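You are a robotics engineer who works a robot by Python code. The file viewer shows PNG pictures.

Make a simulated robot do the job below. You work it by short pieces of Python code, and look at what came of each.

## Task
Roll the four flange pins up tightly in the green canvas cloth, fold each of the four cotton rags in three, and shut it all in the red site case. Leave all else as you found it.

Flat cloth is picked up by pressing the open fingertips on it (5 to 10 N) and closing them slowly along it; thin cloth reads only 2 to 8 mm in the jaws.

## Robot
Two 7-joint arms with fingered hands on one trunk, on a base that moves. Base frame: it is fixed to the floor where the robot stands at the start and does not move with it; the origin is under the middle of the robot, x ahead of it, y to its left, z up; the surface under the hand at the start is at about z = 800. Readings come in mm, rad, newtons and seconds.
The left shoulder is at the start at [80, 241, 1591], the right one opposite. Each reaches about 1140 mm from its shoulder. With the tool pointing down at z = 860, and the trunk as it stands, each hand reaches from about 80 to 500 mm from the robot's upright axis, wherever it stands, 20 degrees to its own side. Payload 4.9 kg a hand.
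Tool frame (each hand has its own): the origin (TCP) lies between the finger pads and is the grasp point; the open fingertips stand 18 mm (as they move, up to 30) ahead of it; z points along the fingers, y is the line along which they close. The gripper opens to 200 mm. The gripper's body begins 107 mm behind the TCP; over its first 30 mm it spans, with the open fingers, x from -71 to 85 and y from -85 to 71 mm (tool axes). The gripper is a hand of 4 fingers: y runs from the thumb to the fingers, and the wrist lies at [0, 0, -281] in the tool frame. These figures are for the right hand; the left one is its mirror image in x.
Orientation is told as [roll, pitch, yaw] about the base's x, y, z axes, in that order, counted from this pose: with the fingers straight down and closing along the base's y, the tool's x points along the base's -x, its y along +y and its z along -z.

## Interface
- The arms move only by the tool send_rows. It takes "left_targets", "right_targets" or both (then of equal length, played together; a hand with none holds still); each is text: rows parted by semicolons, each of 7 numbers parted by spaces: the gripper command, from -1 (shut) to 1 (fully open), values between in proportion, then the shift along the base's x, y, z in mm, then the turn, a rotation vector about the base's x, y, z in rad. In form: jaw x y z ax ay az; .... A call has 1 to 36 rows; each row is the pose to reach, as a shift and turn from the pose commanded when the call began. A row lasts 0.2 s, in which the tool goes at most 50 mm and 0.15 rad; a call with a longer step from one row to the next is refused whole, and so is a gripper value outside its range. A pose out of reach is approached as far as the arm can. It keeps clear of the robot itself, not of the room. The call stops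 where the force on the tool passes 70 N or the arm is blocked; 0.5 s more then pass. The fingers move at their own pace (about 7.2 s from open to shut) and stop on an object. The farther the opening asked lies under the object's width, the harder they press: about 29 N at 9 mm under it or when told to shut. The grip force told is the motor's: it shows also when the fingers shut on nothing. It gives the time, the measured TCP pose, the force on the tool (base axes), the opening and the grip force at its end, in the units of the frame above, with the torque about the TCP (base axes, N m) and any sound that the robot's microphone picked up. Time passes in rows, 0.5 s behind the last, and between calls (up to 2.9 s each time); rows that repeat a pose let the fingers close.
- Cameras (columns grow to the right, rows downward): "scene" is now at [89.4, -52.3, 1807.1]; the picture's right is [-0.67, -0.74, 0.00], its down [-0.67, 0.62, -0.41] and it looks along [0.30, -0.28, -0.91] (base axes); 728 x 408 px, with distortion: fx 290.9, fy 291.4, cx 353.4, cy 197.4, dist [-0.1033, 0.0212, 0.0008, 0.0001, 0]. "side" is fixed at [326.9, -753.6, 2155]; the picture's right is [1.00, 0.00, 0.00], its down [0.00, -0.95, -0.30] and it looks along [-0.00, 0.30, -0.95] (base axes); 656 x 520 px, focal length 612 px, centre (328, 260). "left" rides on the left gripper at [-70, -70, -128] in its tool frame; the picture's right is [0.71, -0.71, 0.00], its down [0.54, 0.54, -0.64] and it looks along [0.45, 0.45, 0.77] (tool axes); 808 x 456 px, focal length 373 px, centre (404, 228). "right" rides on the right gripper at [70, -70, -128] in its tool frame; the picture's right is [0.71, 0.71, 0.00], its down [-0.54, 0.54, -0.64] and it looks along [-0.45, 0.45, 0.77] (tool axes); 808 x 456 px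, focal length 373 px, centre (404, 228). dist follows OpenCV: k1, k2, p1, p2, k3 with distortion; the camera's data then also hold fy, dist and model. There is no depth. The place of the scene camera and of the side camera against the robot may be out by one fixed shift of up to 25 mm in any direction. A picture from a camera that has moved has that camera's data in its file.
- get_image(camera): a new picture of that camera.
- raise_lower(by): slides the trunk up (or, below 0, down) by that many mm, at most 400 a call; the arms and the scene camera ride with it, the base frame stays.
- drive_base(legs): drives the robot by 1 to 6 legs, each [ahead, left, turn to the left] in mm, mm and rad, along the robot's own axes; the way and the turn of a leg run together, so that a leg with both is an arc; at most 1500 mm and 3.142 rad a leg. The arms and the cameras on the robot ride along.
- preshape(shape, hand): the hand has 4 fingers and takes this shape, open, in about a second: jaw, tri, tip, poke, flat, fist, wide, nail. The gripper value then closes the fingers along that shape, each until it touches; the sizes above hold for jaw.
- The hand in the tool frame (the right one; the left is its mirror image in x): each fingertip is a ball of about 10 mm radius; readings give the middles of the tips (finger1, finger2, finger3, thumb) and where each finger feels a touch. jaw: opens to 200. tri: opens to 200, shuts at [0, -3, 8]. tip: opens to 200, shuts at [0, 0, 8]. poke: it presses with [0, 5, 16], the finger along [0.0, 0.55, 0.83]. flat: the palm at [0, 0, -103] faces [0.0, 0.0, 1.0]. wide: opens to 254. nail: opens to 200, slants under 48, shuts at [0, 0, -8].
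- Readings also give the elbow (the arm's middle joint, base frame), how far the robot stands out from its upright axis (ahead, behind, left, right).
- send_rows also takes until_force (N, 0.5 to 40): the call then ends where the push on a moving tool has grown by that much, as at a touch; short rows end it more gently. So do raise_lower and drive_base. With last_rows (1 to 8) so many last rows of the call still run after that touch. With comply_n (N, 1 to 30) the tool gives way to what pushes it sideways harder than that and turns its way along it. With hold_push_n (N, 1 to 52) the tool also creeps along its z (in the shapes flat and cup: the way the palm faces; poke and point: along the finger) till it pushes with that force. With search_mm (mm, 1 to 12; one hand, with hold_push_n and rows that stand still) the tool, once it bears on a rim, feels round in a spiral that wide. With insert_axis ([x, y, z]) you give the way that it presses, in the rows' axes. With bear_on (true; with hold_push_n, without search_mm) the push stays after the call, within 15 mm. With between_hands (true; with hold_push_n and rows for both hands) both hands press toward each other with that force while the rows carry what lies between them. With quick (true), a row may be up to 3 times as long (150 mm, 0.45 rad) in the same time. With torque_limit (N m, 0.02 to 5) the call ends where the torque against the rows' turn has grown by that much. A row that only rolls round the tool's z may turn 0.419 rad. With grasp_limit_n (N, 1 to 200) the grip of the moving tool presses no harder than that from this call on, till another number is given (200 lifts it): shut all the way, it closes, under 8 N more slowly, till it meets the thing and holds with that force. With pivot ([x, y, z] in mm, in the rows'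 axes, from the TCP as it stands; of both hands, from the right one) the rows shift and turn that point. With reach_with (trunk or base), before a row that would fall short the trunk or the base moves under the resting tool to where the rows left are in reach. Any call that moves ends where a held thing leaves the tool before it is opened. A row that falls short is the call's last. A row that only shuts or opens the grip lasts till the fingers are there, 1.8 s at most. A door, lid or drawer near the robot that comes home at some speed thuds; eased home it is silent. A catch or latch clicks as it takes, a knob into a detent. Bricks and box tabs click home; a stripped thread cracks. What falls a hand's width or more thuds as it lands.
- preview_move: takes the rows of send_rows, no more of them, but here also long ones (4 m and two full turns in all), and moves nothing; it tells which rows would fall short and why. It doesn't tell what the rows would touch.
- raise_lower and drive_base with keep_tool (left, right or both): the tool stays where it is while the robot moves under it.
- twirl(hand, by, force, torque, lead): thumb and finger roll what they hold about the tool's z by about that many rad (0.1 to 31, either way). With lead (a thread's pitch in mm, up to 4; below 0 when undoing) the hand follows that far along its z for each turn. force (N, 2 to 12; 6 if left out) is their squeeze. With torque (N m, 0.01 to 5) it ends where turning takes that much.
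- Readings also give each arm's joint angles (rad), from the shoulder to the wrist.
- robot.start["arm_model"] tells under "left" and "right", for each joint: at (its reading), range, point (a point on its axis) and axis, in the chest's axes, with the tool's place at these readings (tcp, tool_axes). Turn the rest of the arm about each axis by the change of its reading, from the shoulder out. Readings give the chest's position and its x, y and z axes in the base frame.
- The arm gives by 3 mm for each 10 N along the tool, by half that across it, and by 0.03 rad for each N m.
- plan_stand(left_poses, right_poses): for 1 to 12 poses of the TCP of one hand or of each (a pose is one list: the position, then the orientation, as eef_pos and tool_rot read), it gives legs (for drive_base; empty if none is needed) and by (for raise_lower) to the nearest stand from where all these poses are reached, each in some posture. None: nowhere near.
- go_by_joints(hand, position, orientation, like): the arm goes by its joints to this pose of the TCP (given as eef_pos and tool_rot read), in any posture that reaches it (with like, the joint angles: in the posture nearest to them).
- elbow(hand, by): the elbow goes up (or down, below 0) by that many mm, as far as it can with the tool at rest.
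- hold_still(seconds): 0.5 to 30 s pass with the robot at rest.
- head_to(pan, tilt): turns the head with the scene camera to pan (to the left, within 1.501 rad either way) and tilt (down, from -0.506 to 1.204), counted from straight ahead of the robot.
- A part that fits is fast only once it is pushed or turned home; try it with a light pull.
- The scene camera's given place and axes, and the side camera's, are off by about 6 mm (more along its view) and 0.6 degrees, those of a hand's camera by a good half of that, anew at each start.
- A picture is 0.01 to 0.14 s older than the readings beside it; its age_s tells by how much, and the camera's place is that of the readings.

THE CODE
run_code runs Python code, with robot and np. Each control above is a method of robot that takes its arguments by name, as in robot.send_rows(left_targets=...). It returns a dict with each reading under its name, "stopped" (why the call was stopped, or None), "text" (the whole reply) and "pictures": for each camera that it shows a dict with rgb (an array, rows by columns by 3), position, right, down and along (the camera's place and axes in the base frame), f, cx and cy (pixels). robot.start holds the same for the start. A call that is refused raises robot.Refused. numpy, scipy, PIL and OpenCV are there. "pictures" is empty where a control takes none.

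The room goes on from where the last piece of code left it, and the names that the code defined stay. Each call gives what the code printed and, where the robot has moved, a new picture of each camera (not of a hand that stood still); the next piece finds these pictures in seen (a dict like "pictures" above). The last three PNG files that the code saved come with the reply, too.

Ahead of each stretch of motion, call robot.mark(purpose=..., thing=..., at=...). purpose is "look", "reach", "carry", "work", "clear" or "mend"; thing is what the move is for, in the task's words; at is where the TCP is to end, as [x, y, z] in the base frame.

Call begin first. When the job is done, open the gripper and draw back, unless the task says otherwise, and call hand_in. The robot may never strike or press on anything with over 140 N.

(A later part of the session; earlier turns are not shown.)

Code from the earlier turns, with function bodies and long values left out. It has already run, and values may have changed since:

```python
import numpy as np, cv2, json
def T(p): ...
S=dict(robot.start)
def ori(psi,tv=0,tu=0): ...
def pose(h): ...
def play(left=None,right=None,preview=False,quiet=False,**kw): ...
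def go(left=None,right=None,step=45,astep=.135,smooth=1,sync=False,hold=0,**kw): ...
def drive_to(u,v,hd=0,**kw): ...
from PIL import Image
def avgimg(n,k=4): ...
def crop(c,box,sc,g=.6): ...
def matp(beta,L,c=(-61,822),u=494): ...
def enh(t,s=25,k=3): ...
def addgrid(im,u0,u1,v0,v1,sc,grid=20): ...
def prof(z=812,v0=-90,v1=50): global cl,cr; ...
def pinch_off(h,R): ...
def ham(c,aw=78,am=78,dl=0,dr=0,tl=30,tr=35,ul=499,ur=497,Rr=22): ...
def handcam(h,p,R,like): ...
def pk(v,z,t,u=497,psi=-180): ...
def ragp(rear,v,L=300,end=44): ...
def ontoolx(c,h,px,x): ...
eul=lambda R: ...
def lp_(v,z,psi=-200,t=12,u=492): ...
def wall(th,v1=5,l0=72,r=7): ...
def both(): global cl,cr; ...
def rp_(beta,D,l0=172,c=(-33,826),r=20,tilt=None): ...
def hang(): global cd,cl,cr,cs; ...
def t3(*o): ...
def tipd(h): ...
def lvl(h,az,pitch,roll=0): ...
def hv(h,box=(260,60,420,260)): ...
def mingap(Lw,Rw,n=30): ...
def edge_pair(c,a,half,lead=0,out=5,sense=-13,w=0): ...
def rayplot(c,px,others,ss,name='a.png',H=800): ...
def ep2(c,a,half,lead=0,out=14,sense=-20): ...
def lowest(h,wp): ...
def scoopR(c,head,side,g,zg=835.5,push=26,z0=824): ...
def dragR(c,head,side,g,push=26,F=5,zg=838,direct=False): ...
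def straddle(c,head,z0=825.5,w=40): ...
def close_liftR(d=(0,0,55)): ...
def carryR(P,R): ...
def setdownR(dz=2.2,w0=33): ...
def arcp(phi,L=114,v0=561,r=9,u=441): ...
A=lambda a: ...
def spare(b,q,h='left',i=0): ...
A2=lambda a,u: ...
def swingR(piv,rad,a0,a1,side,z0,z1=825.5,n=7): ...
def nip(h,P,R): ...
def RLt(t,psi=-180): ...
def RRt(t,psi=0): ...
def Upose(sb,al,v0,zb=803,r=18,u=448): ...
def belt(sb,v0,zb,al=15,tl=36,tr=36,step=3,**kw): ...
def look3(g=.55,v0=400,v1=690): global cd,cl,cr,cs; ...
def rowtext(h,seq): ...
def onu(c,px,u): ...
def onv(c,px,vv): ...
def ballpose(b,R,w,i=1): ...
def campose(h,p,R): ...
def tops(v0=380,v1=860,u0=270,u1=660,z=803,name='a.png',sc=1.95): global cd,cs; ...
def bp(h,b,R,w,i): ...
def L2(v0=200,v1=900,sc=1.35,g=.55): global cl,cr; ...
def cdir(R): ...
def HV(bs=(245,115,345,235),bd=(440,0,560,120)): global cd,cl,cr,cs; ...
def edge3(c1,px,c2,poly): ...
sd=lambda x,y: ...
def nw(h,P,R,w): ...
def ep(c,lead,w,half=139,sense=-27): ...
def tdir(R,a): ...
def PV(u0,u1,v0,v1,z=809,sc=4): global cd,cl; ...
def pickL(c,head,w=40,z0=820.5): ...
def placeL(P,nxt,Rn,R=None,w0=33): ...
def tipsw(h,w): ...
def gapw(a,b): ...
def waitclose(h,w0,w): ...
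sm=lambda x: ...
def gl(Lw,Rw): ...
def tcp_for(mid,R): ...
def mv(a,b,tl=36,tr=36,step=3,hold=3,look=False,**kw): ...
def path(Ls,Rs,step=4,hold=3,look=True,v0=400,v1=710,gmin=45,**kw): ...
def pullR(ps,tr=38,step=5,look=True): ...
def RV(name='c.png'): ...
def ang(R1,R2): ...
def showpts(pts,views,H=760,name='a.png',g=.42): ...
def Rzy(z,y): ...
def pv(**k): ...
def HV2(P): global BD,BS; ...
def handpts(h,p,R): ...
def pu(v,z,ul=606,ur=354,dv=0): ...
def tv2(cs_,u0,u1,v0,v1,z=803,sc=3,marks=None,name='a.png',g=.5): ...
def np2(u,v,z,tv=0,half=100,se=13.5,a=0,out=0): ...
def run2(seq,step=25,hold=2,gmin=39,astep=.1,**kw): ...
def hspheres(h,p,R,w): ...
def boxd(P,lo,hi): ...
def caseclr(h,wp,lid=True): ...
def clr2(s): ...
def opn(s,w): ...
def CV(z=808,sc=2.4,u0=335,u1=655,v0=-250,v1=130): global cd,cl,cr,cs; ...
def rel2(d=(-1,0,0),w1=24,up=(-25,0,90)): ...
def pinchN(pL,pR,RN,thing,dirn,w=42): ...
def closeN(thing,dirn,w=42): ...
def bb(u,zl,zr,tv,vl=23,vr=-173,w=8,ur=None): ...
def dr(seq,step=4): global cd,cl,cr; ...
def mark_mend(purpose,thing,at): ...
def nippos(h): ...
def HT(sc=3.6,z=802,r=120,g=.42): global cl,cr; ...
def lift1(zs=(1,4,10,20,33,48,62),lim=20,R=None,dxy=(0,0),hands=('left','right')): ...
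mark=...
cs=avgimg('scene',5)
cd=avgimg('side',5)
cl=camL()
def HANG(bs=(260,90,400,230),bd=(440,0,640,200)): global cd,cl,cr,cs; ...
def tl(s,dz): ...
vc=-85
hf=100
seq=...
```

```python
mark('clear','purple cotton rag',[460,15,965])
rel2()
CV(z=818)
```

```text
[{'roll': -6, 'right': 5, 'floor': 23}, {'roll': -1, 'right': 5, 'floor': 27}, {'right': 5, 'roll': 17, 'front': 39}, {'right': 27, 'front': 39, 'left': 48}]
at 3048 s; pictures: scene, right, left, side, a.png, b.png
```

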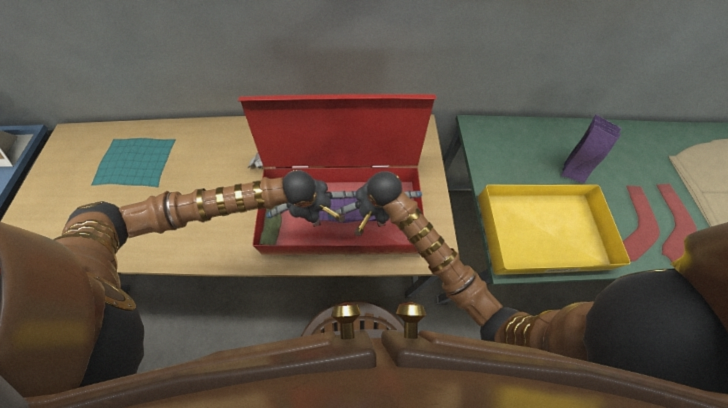

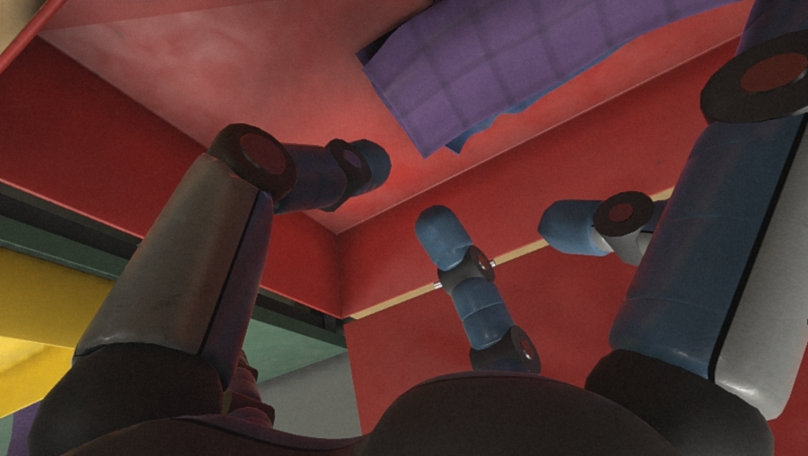

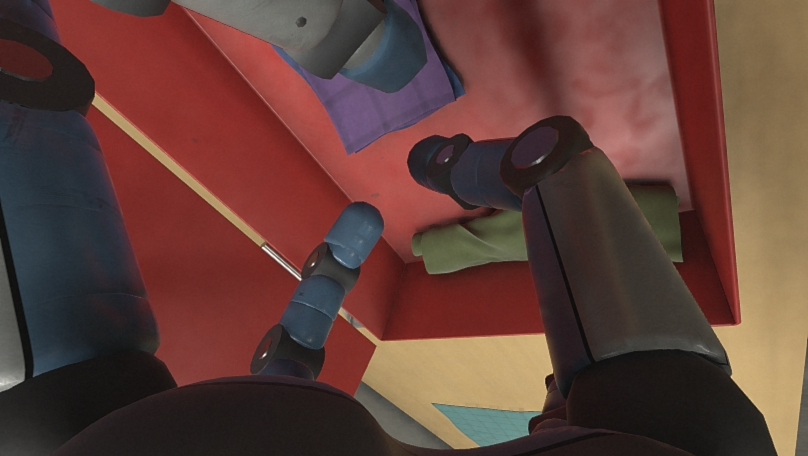

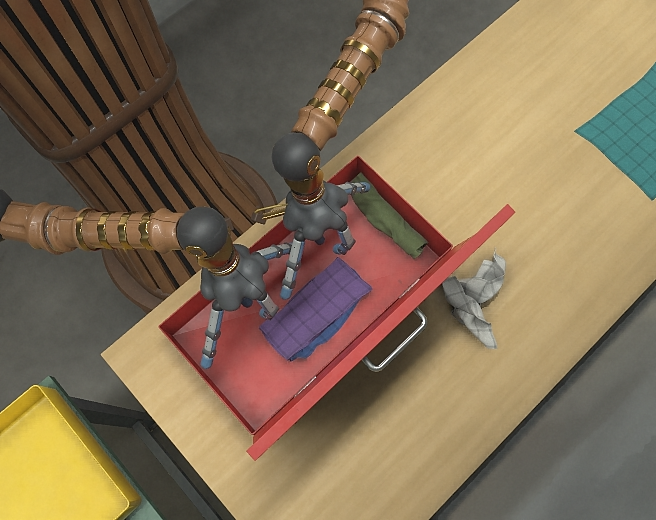

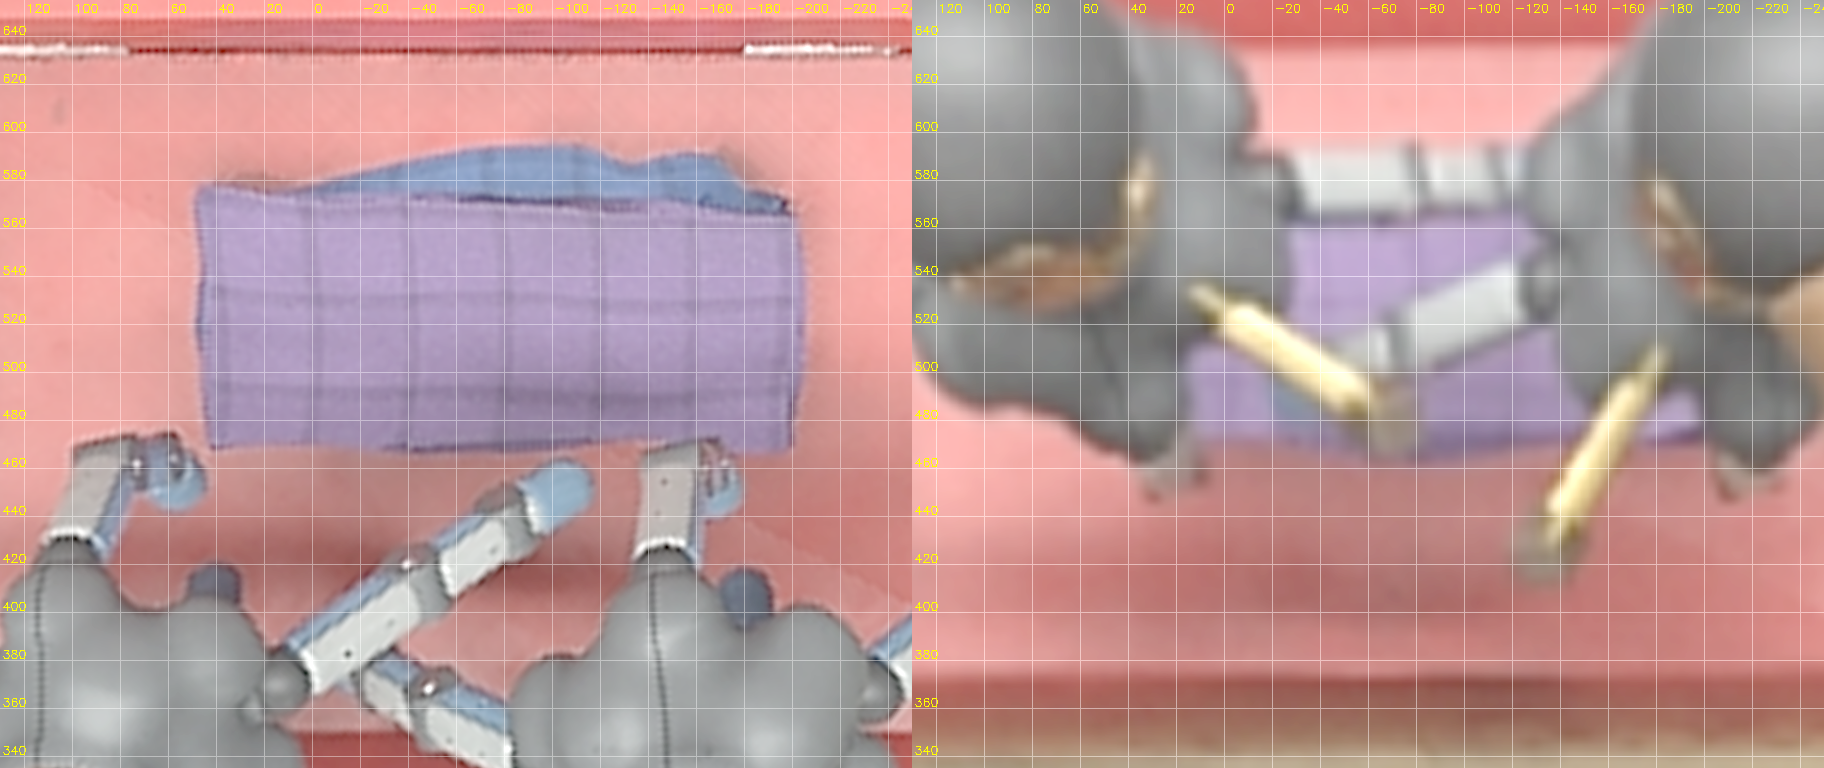

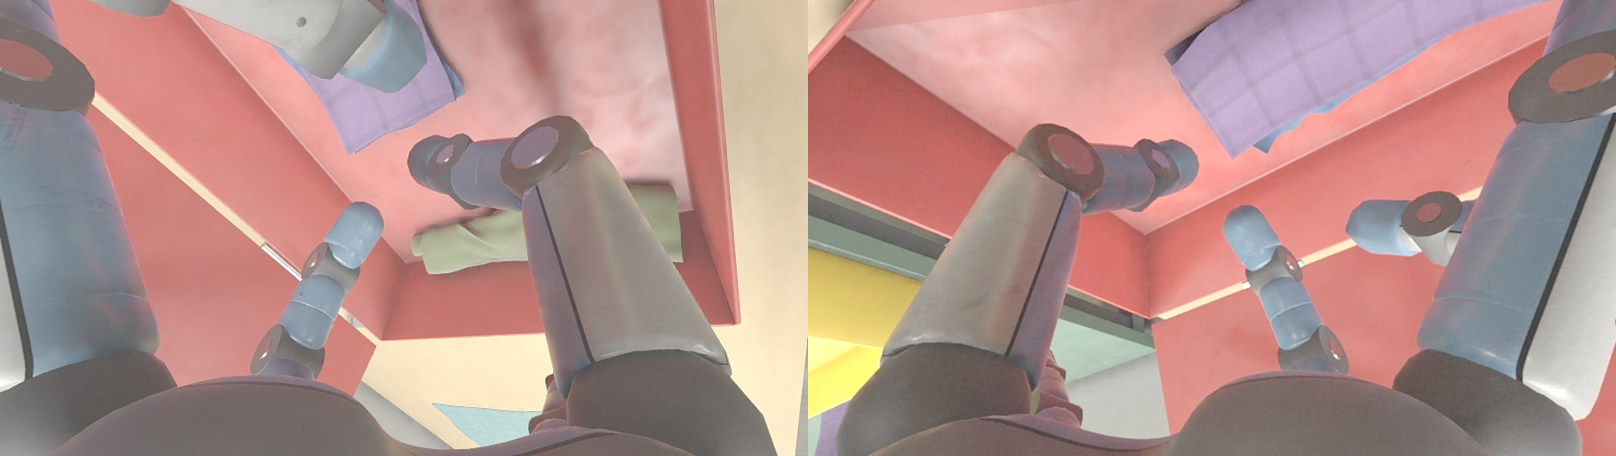

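```python
print(clr2(((T(pose('left')[0]),pose('left')[1],24),(T(pose('right')[0]),pose('right')[1],24))), lowest('left',(T(pose('left')[0]),pose('left')[1],24)), lowest('right',(T(pose('right')[0]),pose('right')[1],24)))
mark('reach','teal cotton rag',[460,850,965])
drive_to(-45,920,0)
cs=avgimg('scene',6);cd=avgimg('side',5)
tv2((cs,cd),580,940,660,1080,z=802,sc=2.2,g=.6)
```

```text
{'front': 66, 'right': 67, 'left': 68} [984, 961, 966, 949] [967, 963, 986, 950]
left T [ 461.1 1073.6  963.2] psi,tv,tu [-76.5 -16.9  -0.1] F [-1.2  1.5 -1.4] w 24.4 g 0.0 q [1.02, 0.94, -2.18, 2.06, 0.44, -1.37, 1.58]
right T [460.4 873.  963.5] psi,tv,tu [-76.5 -17.3   0.1] F [-1.1  1.5  0. ] w 25.2 g 0.0 q [-1.51, -0.24, 0.87, 2.0, -0.0, -1.61, 0.44]
t 3053.8 stand [ -47.6  935.2    0.3 1600.4]
at 3054 s; pictures: scene, right, left, side, a.png
```

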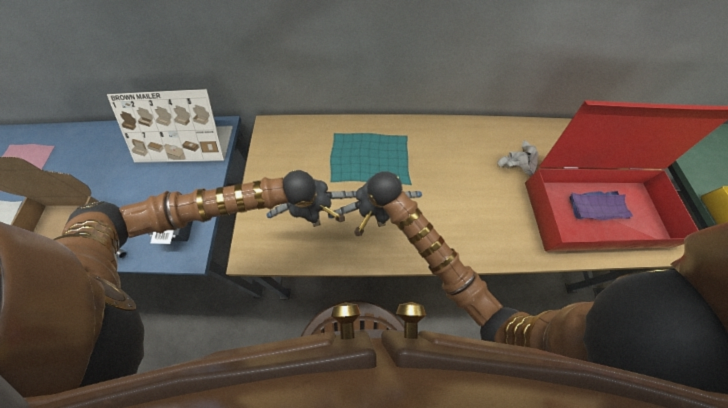

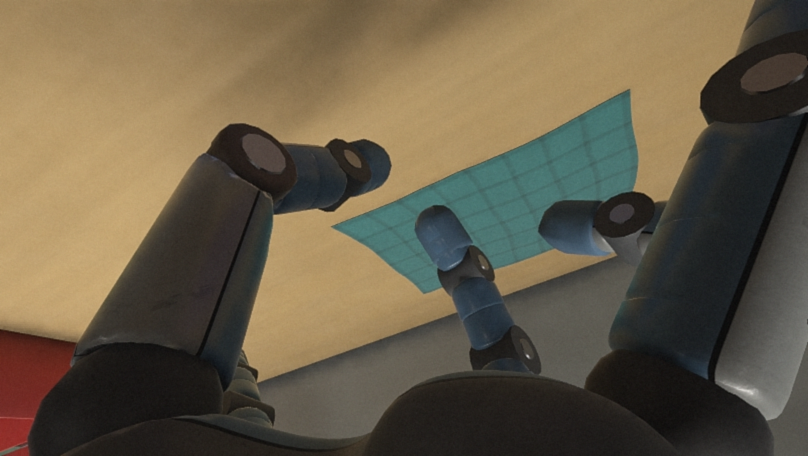

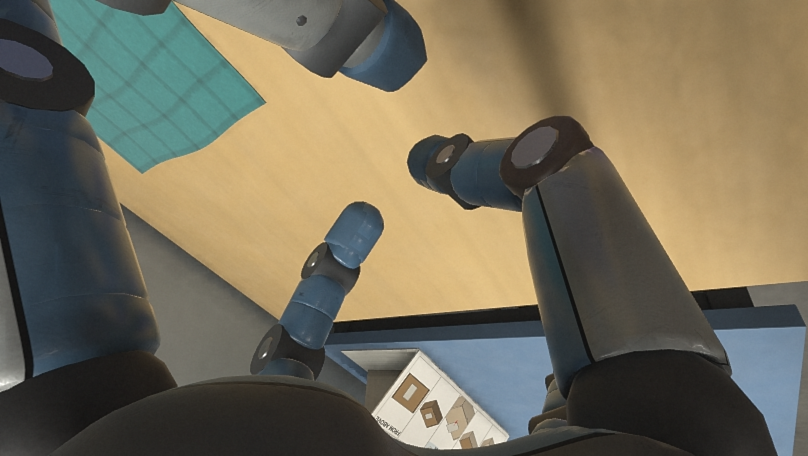

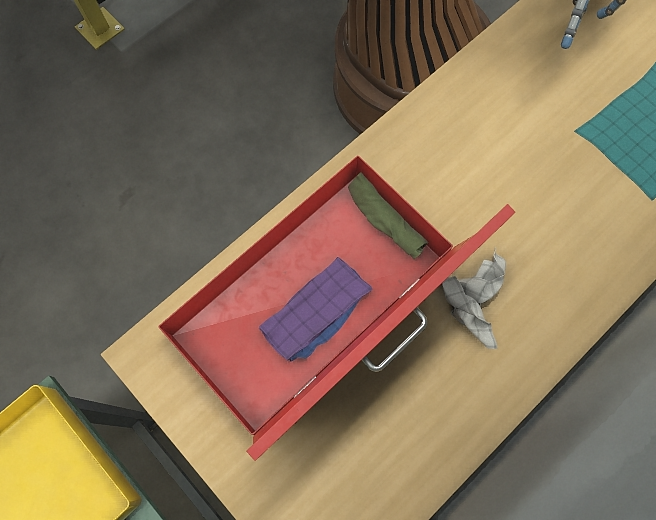

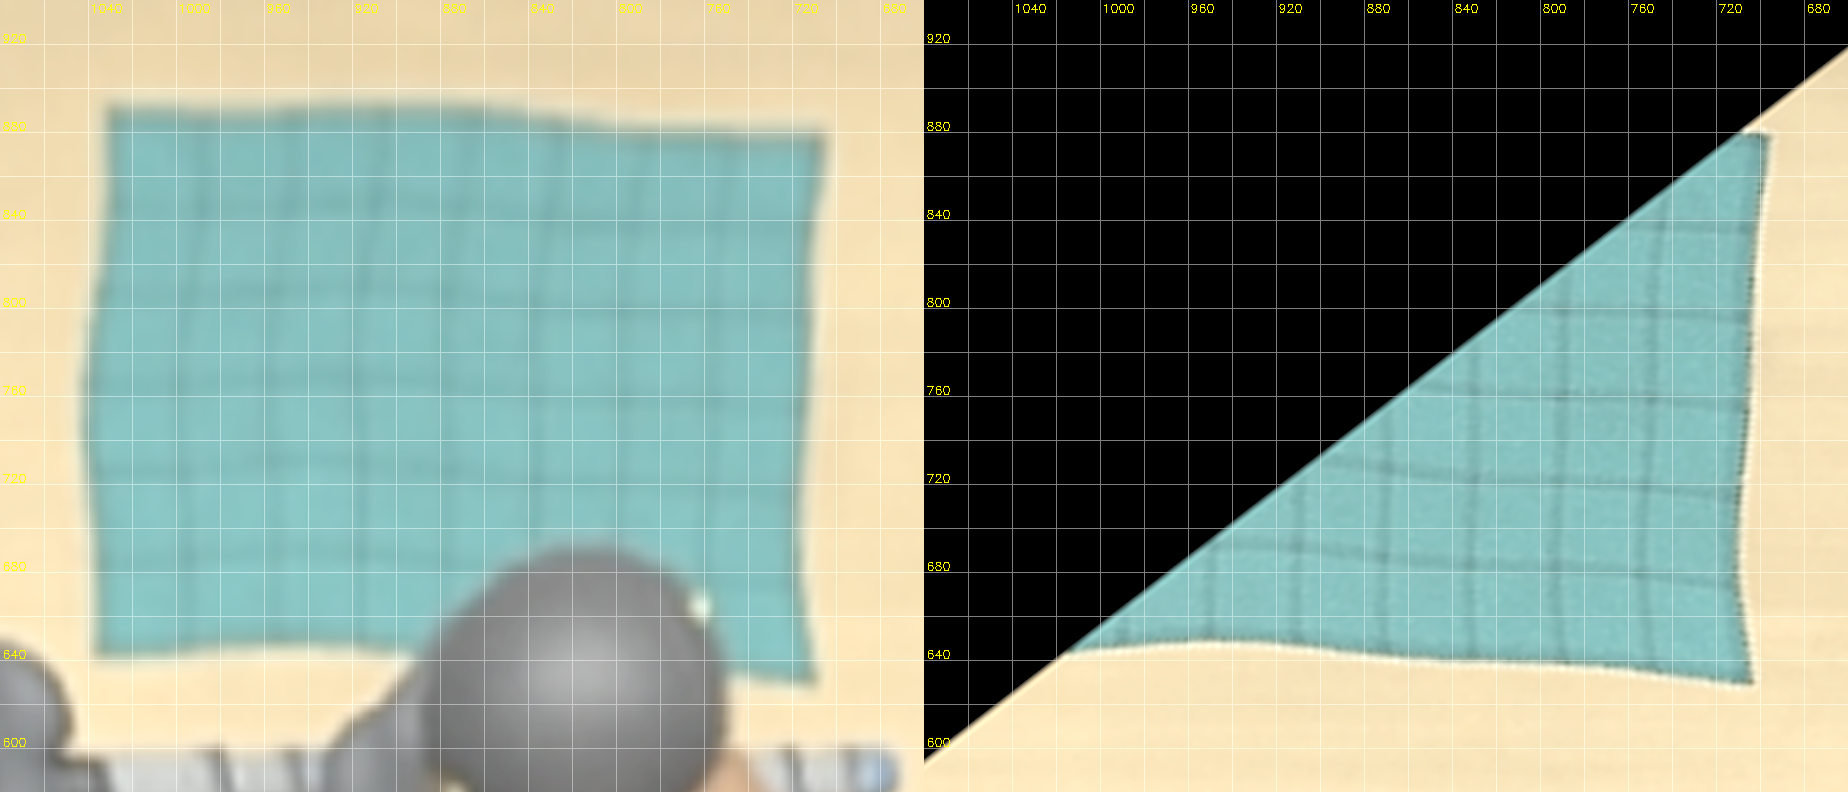

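```python
RD=ori(-168,0,0)
seq=[((np.array([470.,1170,965]),ori(-85,-10,0),32),(np.array([530.,860,950]),ori(-90,-10,0),32)),
     ((np.array([500.,1230,960]),ori(-105,-4,0),42),(np.array([620.,895,900]),ori(-140,-3,0),42)),
     ((np.array([520.,1240,950]),ori(-116.5,0,0),42),(np.array([669.,927,850]),RD,42))]
mark('reach','teal cotton rag',[669,927,820])
run2(seq,step=40,hold=0,astep=.135)
HT(r=130,sc=3.3)
```

```text
Traceback (most recent call last):
  File "code696", line 6, in <module>
    run2(seq,step=40,hold=0,astep=.135)
    ~~~~^^^^^^^^^^^^^^^^^^^^^^^^^^^^^^^
  File "code638", line 7, in run2
    assert g[0]>=gmin and s=='OK',(g,s)
           ^^^^^^^^^^^^^^^^^^^^^^
AssertionError: ((7, 274), 'OK')
at 3054 s; pictures: scene, side
```

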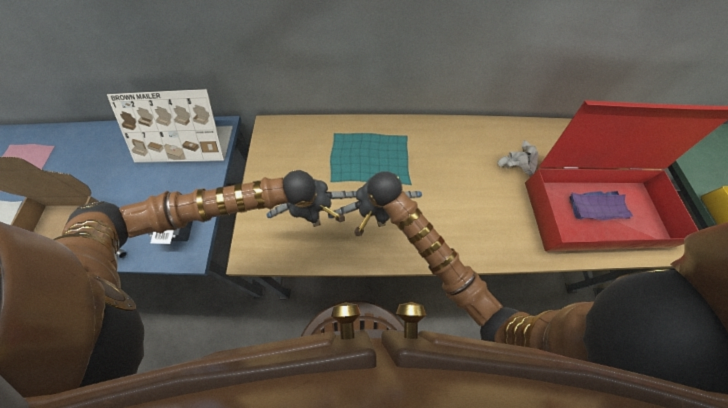

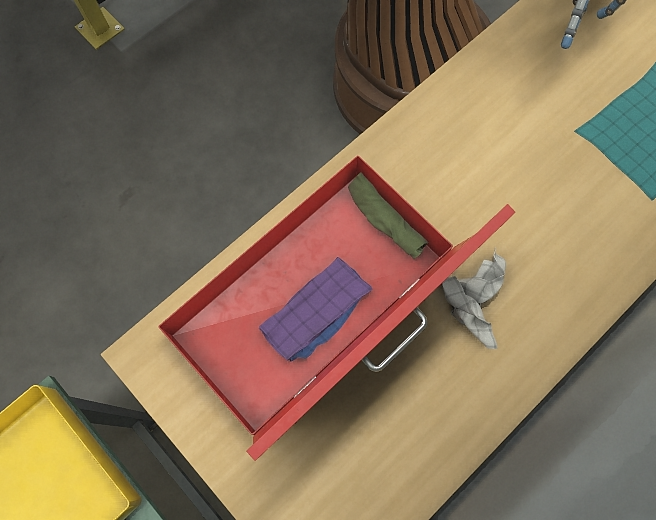

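```python
seq=[((np.array([465.,1185,965]),ori(-76.5,-12,0),30),(np.array([462.,850,960]),ori(-76.5,-14,0),30)),
     ((np.array([480.,1235,962]),ori(-90,-8,0),38),(np.array([545.,860,935]),ori(-103,-8,0),38)),
     ((np.array([500.,1245,956]),ori(-105,-4,0),42),(np.array([625.,897,895]),ori(-142,-3,0),42)),
     ((np.array([520.,1240,950]),ori(-116.5,0,0),42),(np.array([669.,927,850]),RD,42))]
mark('reach','teal cotton rag',[669,927,820])
run2(seq,step=40,hold=0,astep=.135)
HT(r=130,sc=3.3)
```

```text
gap (49, 205) FL [-1.   1.1 -1.5] FR [-1.2  0.7  0.2] tipd 61.4 61.9 None
at 3058 s; pictures: scene, right, left, side, a.png
```

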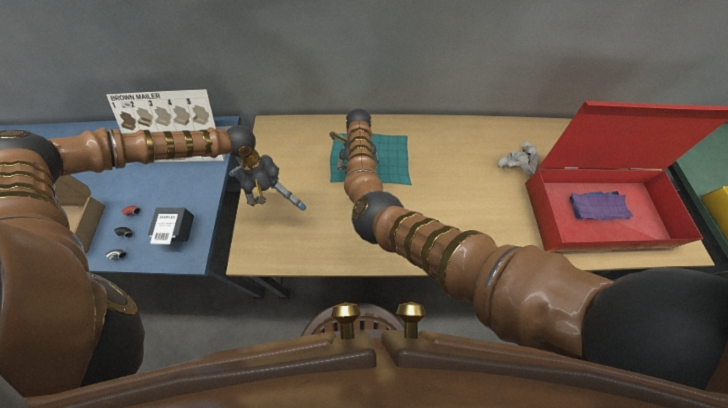

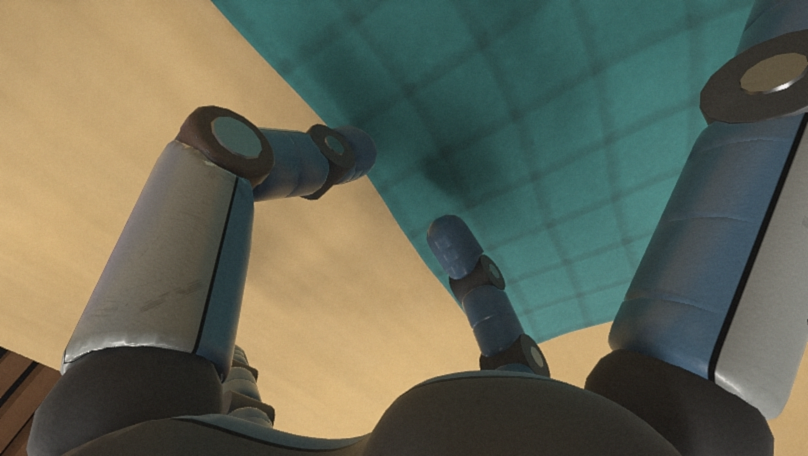

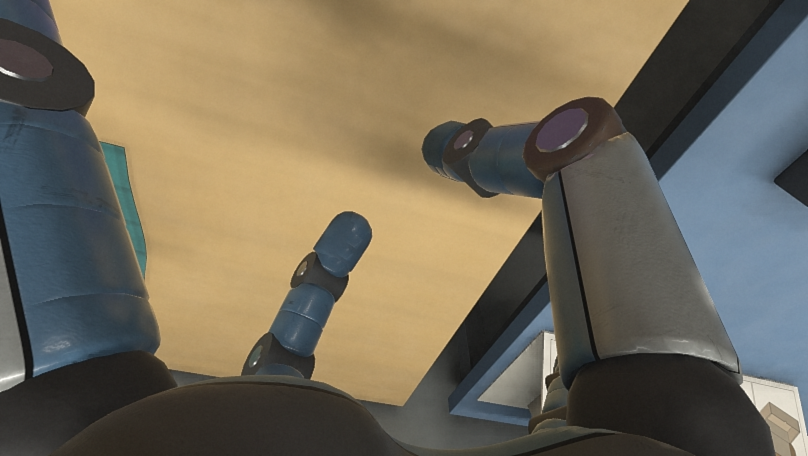

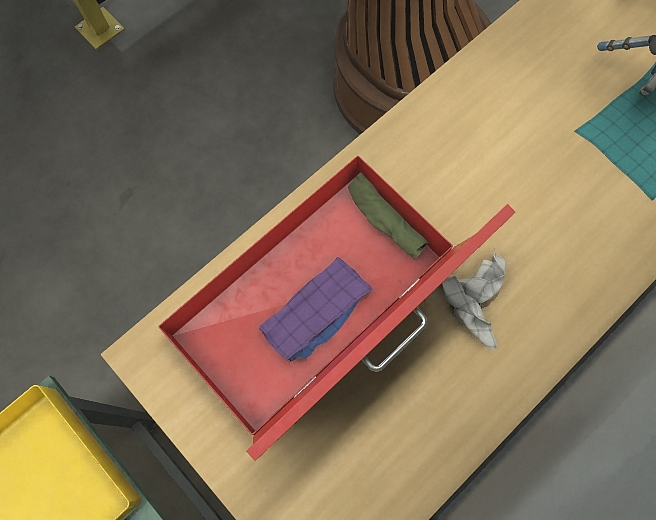

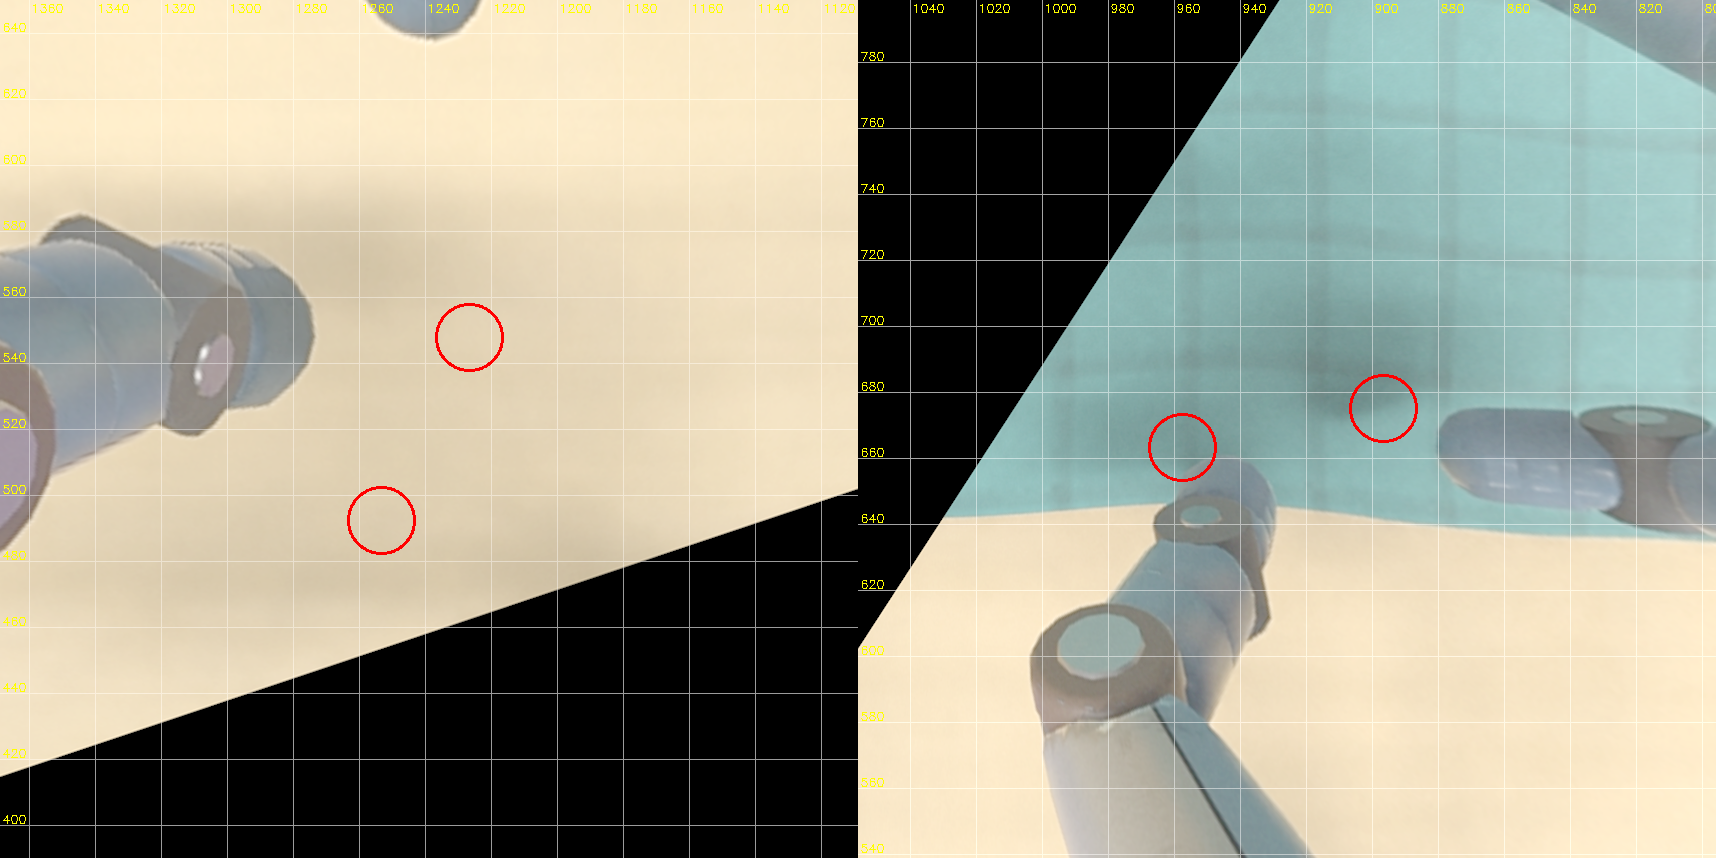

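```python
P0=np.array([666.,927]);P1=np.array([450.,800])
mark('reach','teal cotton rag',[*P0,820])
go(right=[((*P0,834),RD,42),((*P0,825),RD,42)],step=14,quiet=True)
play(right=[(np.array([*P0,822.]),RD,42)]*3,hold_push_n=6,quiet=True)
z0=T(pose('right')[0])[2];print(z0,T(S['right_eef_pos']),T(S['right_force']),S['right_fingertips'])
def dragrows(f0,f1,n):
    return [(np.r_[P0+(P1-P0)*f,z0],ori(-168+50*f**0.9,0,0),42) for f in np.linspace(f0,f1,n+1)[1:]]
mark('carry','teal cotton rag',[*P1,820])
play(right=dragrows(0,.5,9),hold_push_n=6,quiet=True)
print(T(S['right_eef_pos']),T(S['right_force']))
cs=avgimg('scene',5);cd=avgimg('side',5);cr=avgimg('right',3)
tv2((cs,cd),440,940,620,1080,z=802,sc=2,g=.6)
```

```text
819.4 [666.7 928.4 819.4] [-1.7  0.9  6.3] [[146.1, -0.3, -14.0], [-0.3, 30.2, 7.6], [-145.5, 0.6, -13.3], [0.3, -29.9, 8.0]]
[557.5 863.6 819.7] [2.3 0.9 6.6]
at 3063 s; pictures: scene, right, side, a.png
```

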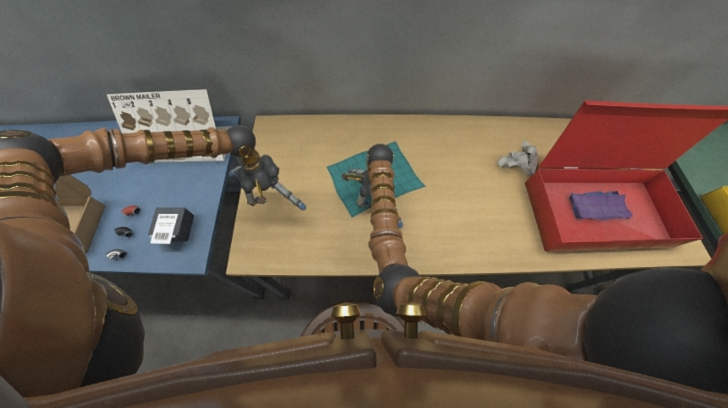

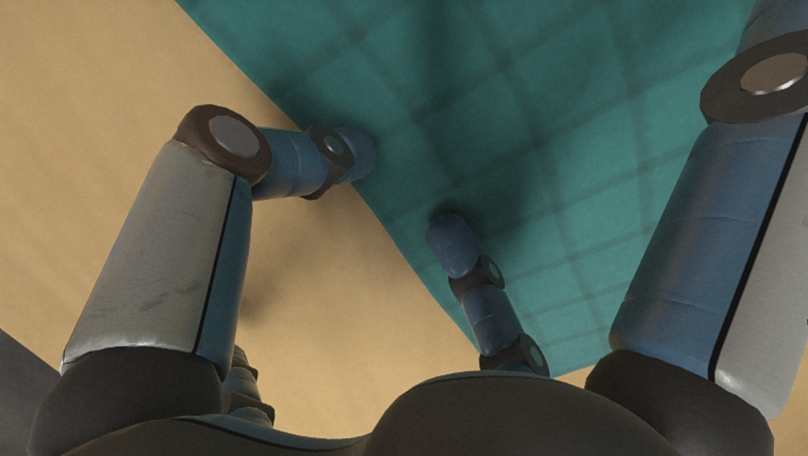

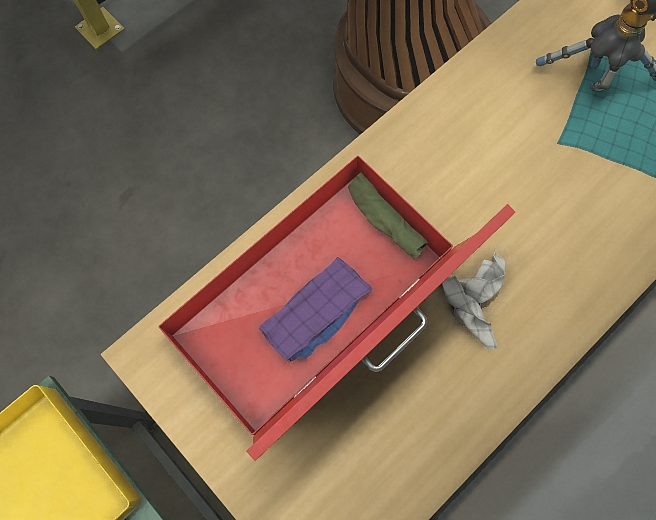

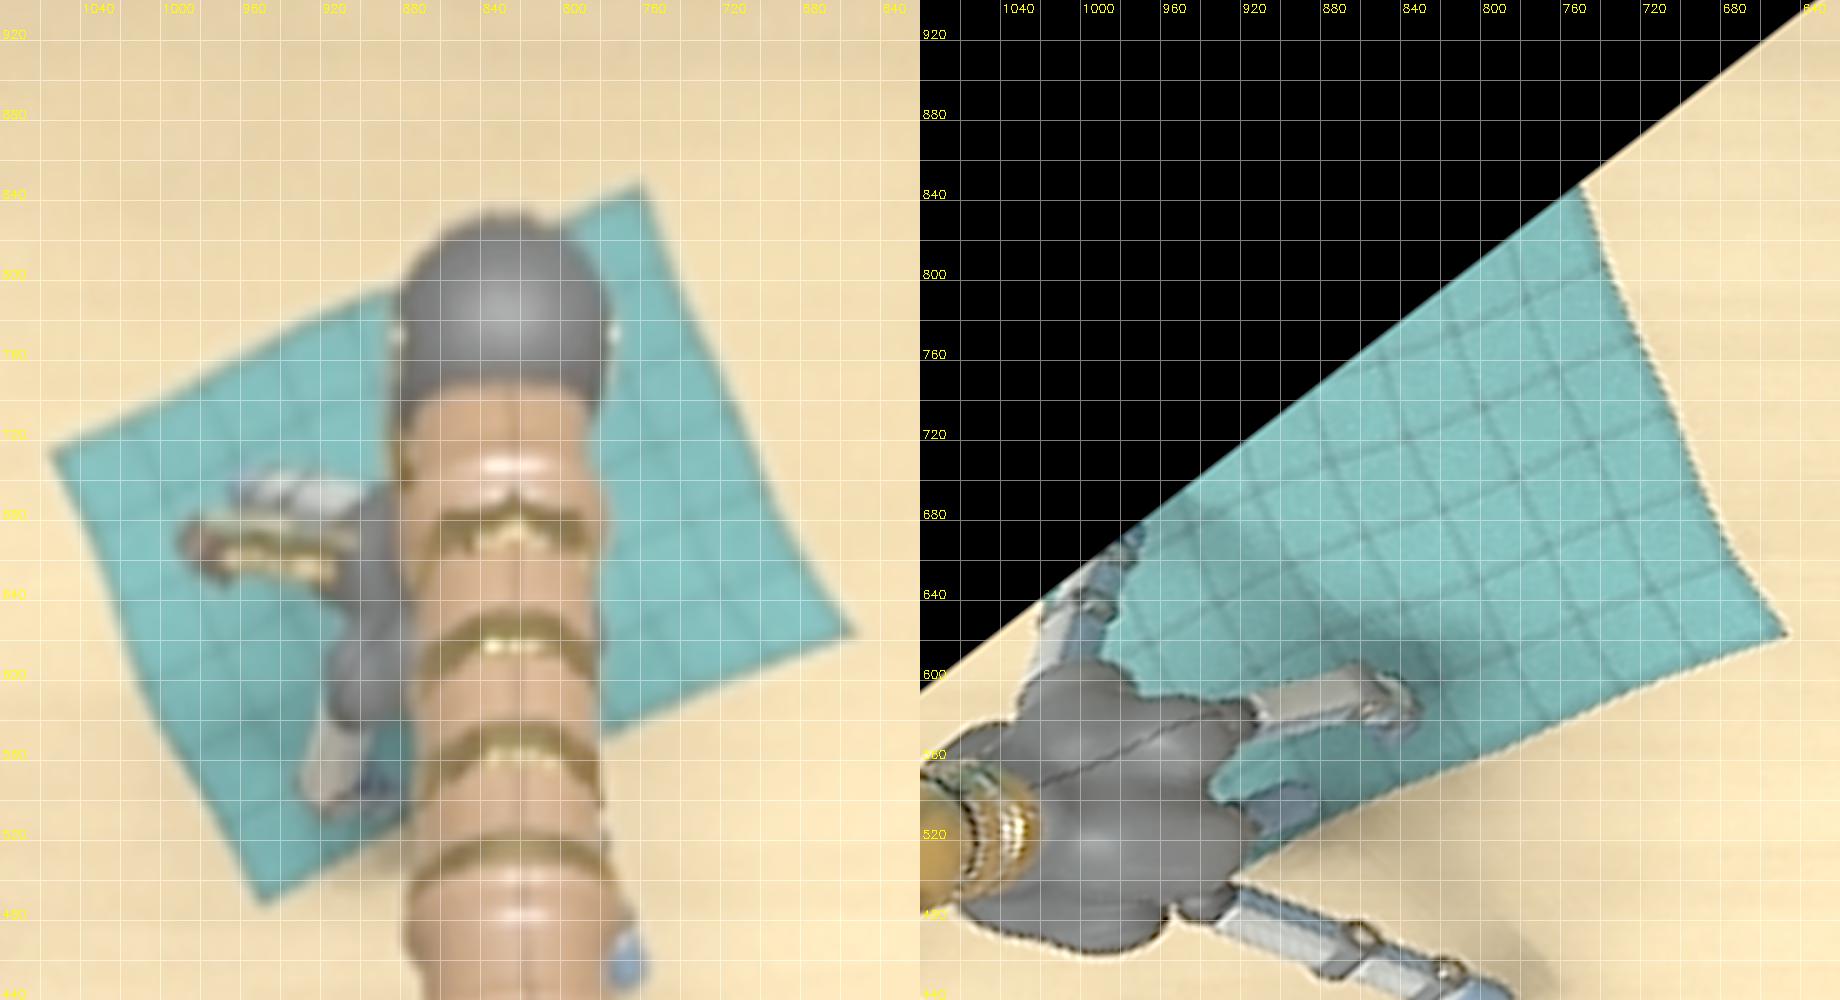

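```python
ps0=-168+50*.5**.9
rows=[(np.r_[P0+(P1-P0)*(.5+.5*f),z0],ori(ps0+(-100-ps0)*f,0,0),42) for f in np.linspace(0,1,12)[1:]]
play(right=rows,hold_push_n=6,quiet=True)
print(T(S['right_eef_pos']),T(S['right_force']))
cs=avgimg('scene',5);cd=avgimg('side',5);cr=avgimg('right',3)
tv2((cs,cd),300,800,620,1080,z=802,sc=2,g=.6)
```

```text
[449.6 799.1 819.8] [1.7 2.2 5.7]
at 3065 s; pictures: scene, right, side, a.png
```

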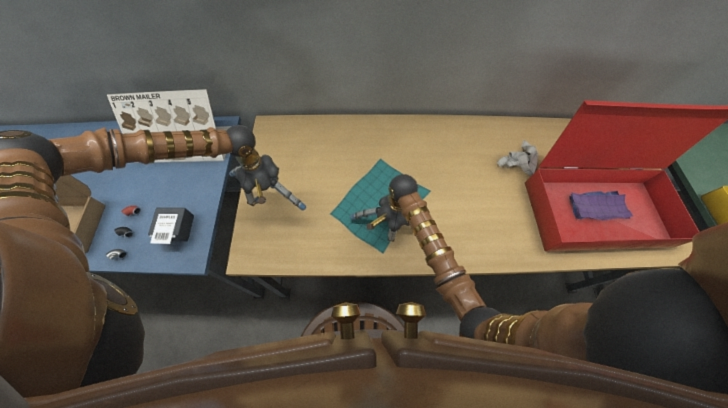

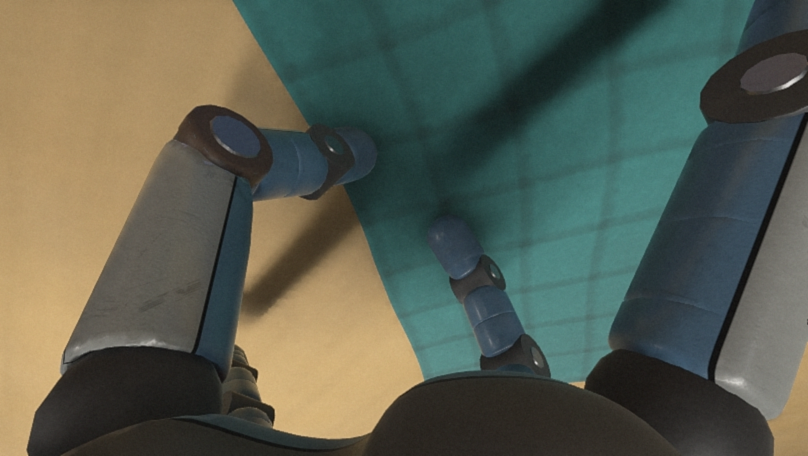

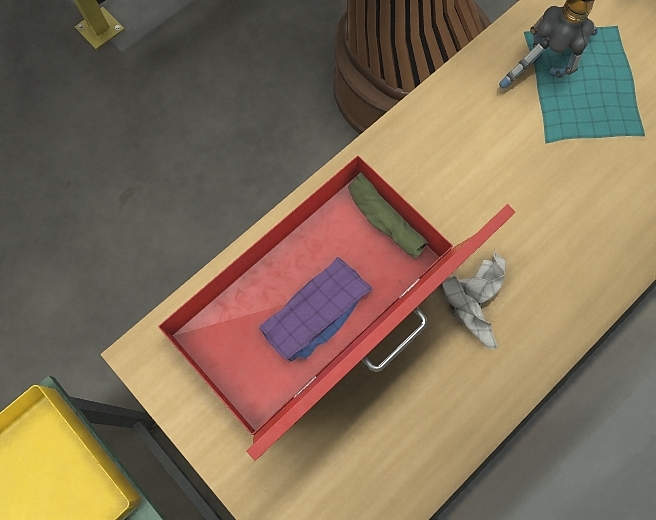

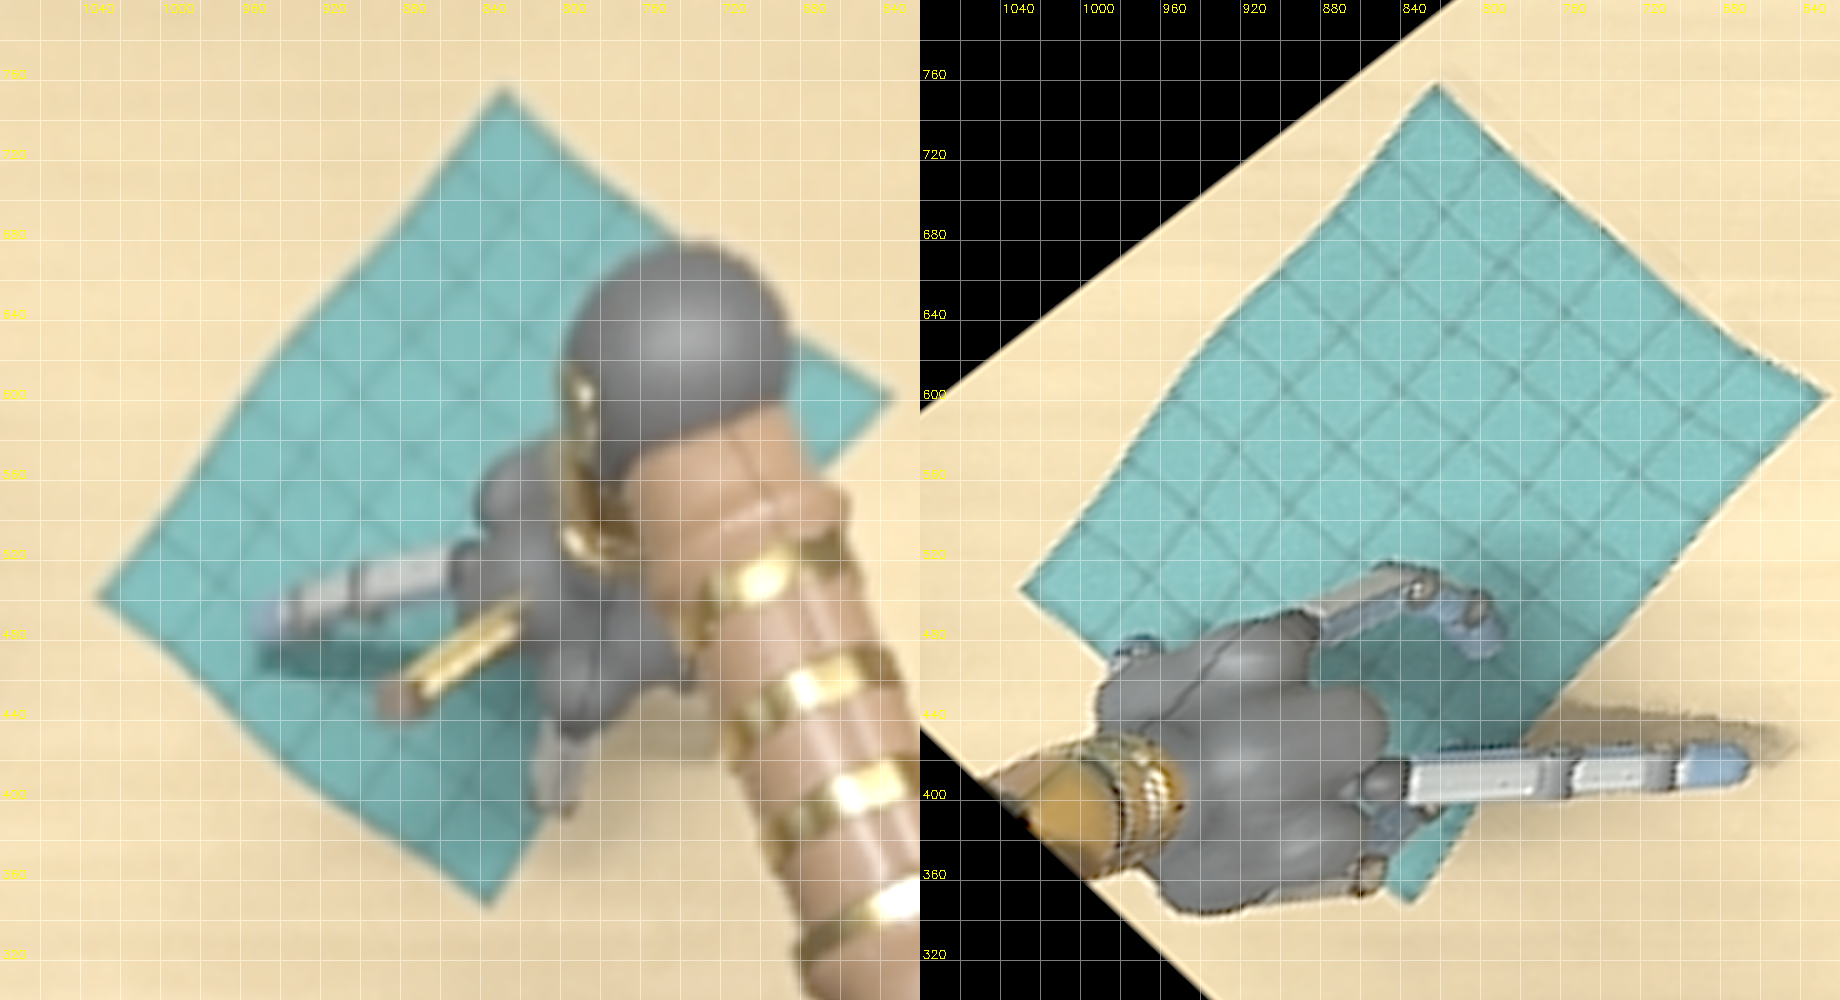

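```python
RP=ori(-115.5,0,0);PL=np.array([574.,947.5]);PR=np.array([446.,789])
pr=T(pose('right')[0])
seq=[((np.array([560.,1170,925]),RP,42),(pr+[0,0,10],ori(-100),42)),
     ((np.array([640.,1030,870]),RP,42),(np.r_[PR,842],RP,42)),
     ((np.r_[PL,846],RP,42),(np.r_[PR,846],RP,42))]
mark('reach','teal cotton rag',[*PL,820])
run2(seq,step=40,hold=0)
HT(r=130,sc=3.3)
```

```text
gap (47, 203) FL [-1.3  1.5 -1.6] FR [-0.6 -0.  -0.1] tipd 61.4 63.2 None
at 3069 s; pictures: scene, right, left, side, a.png
```

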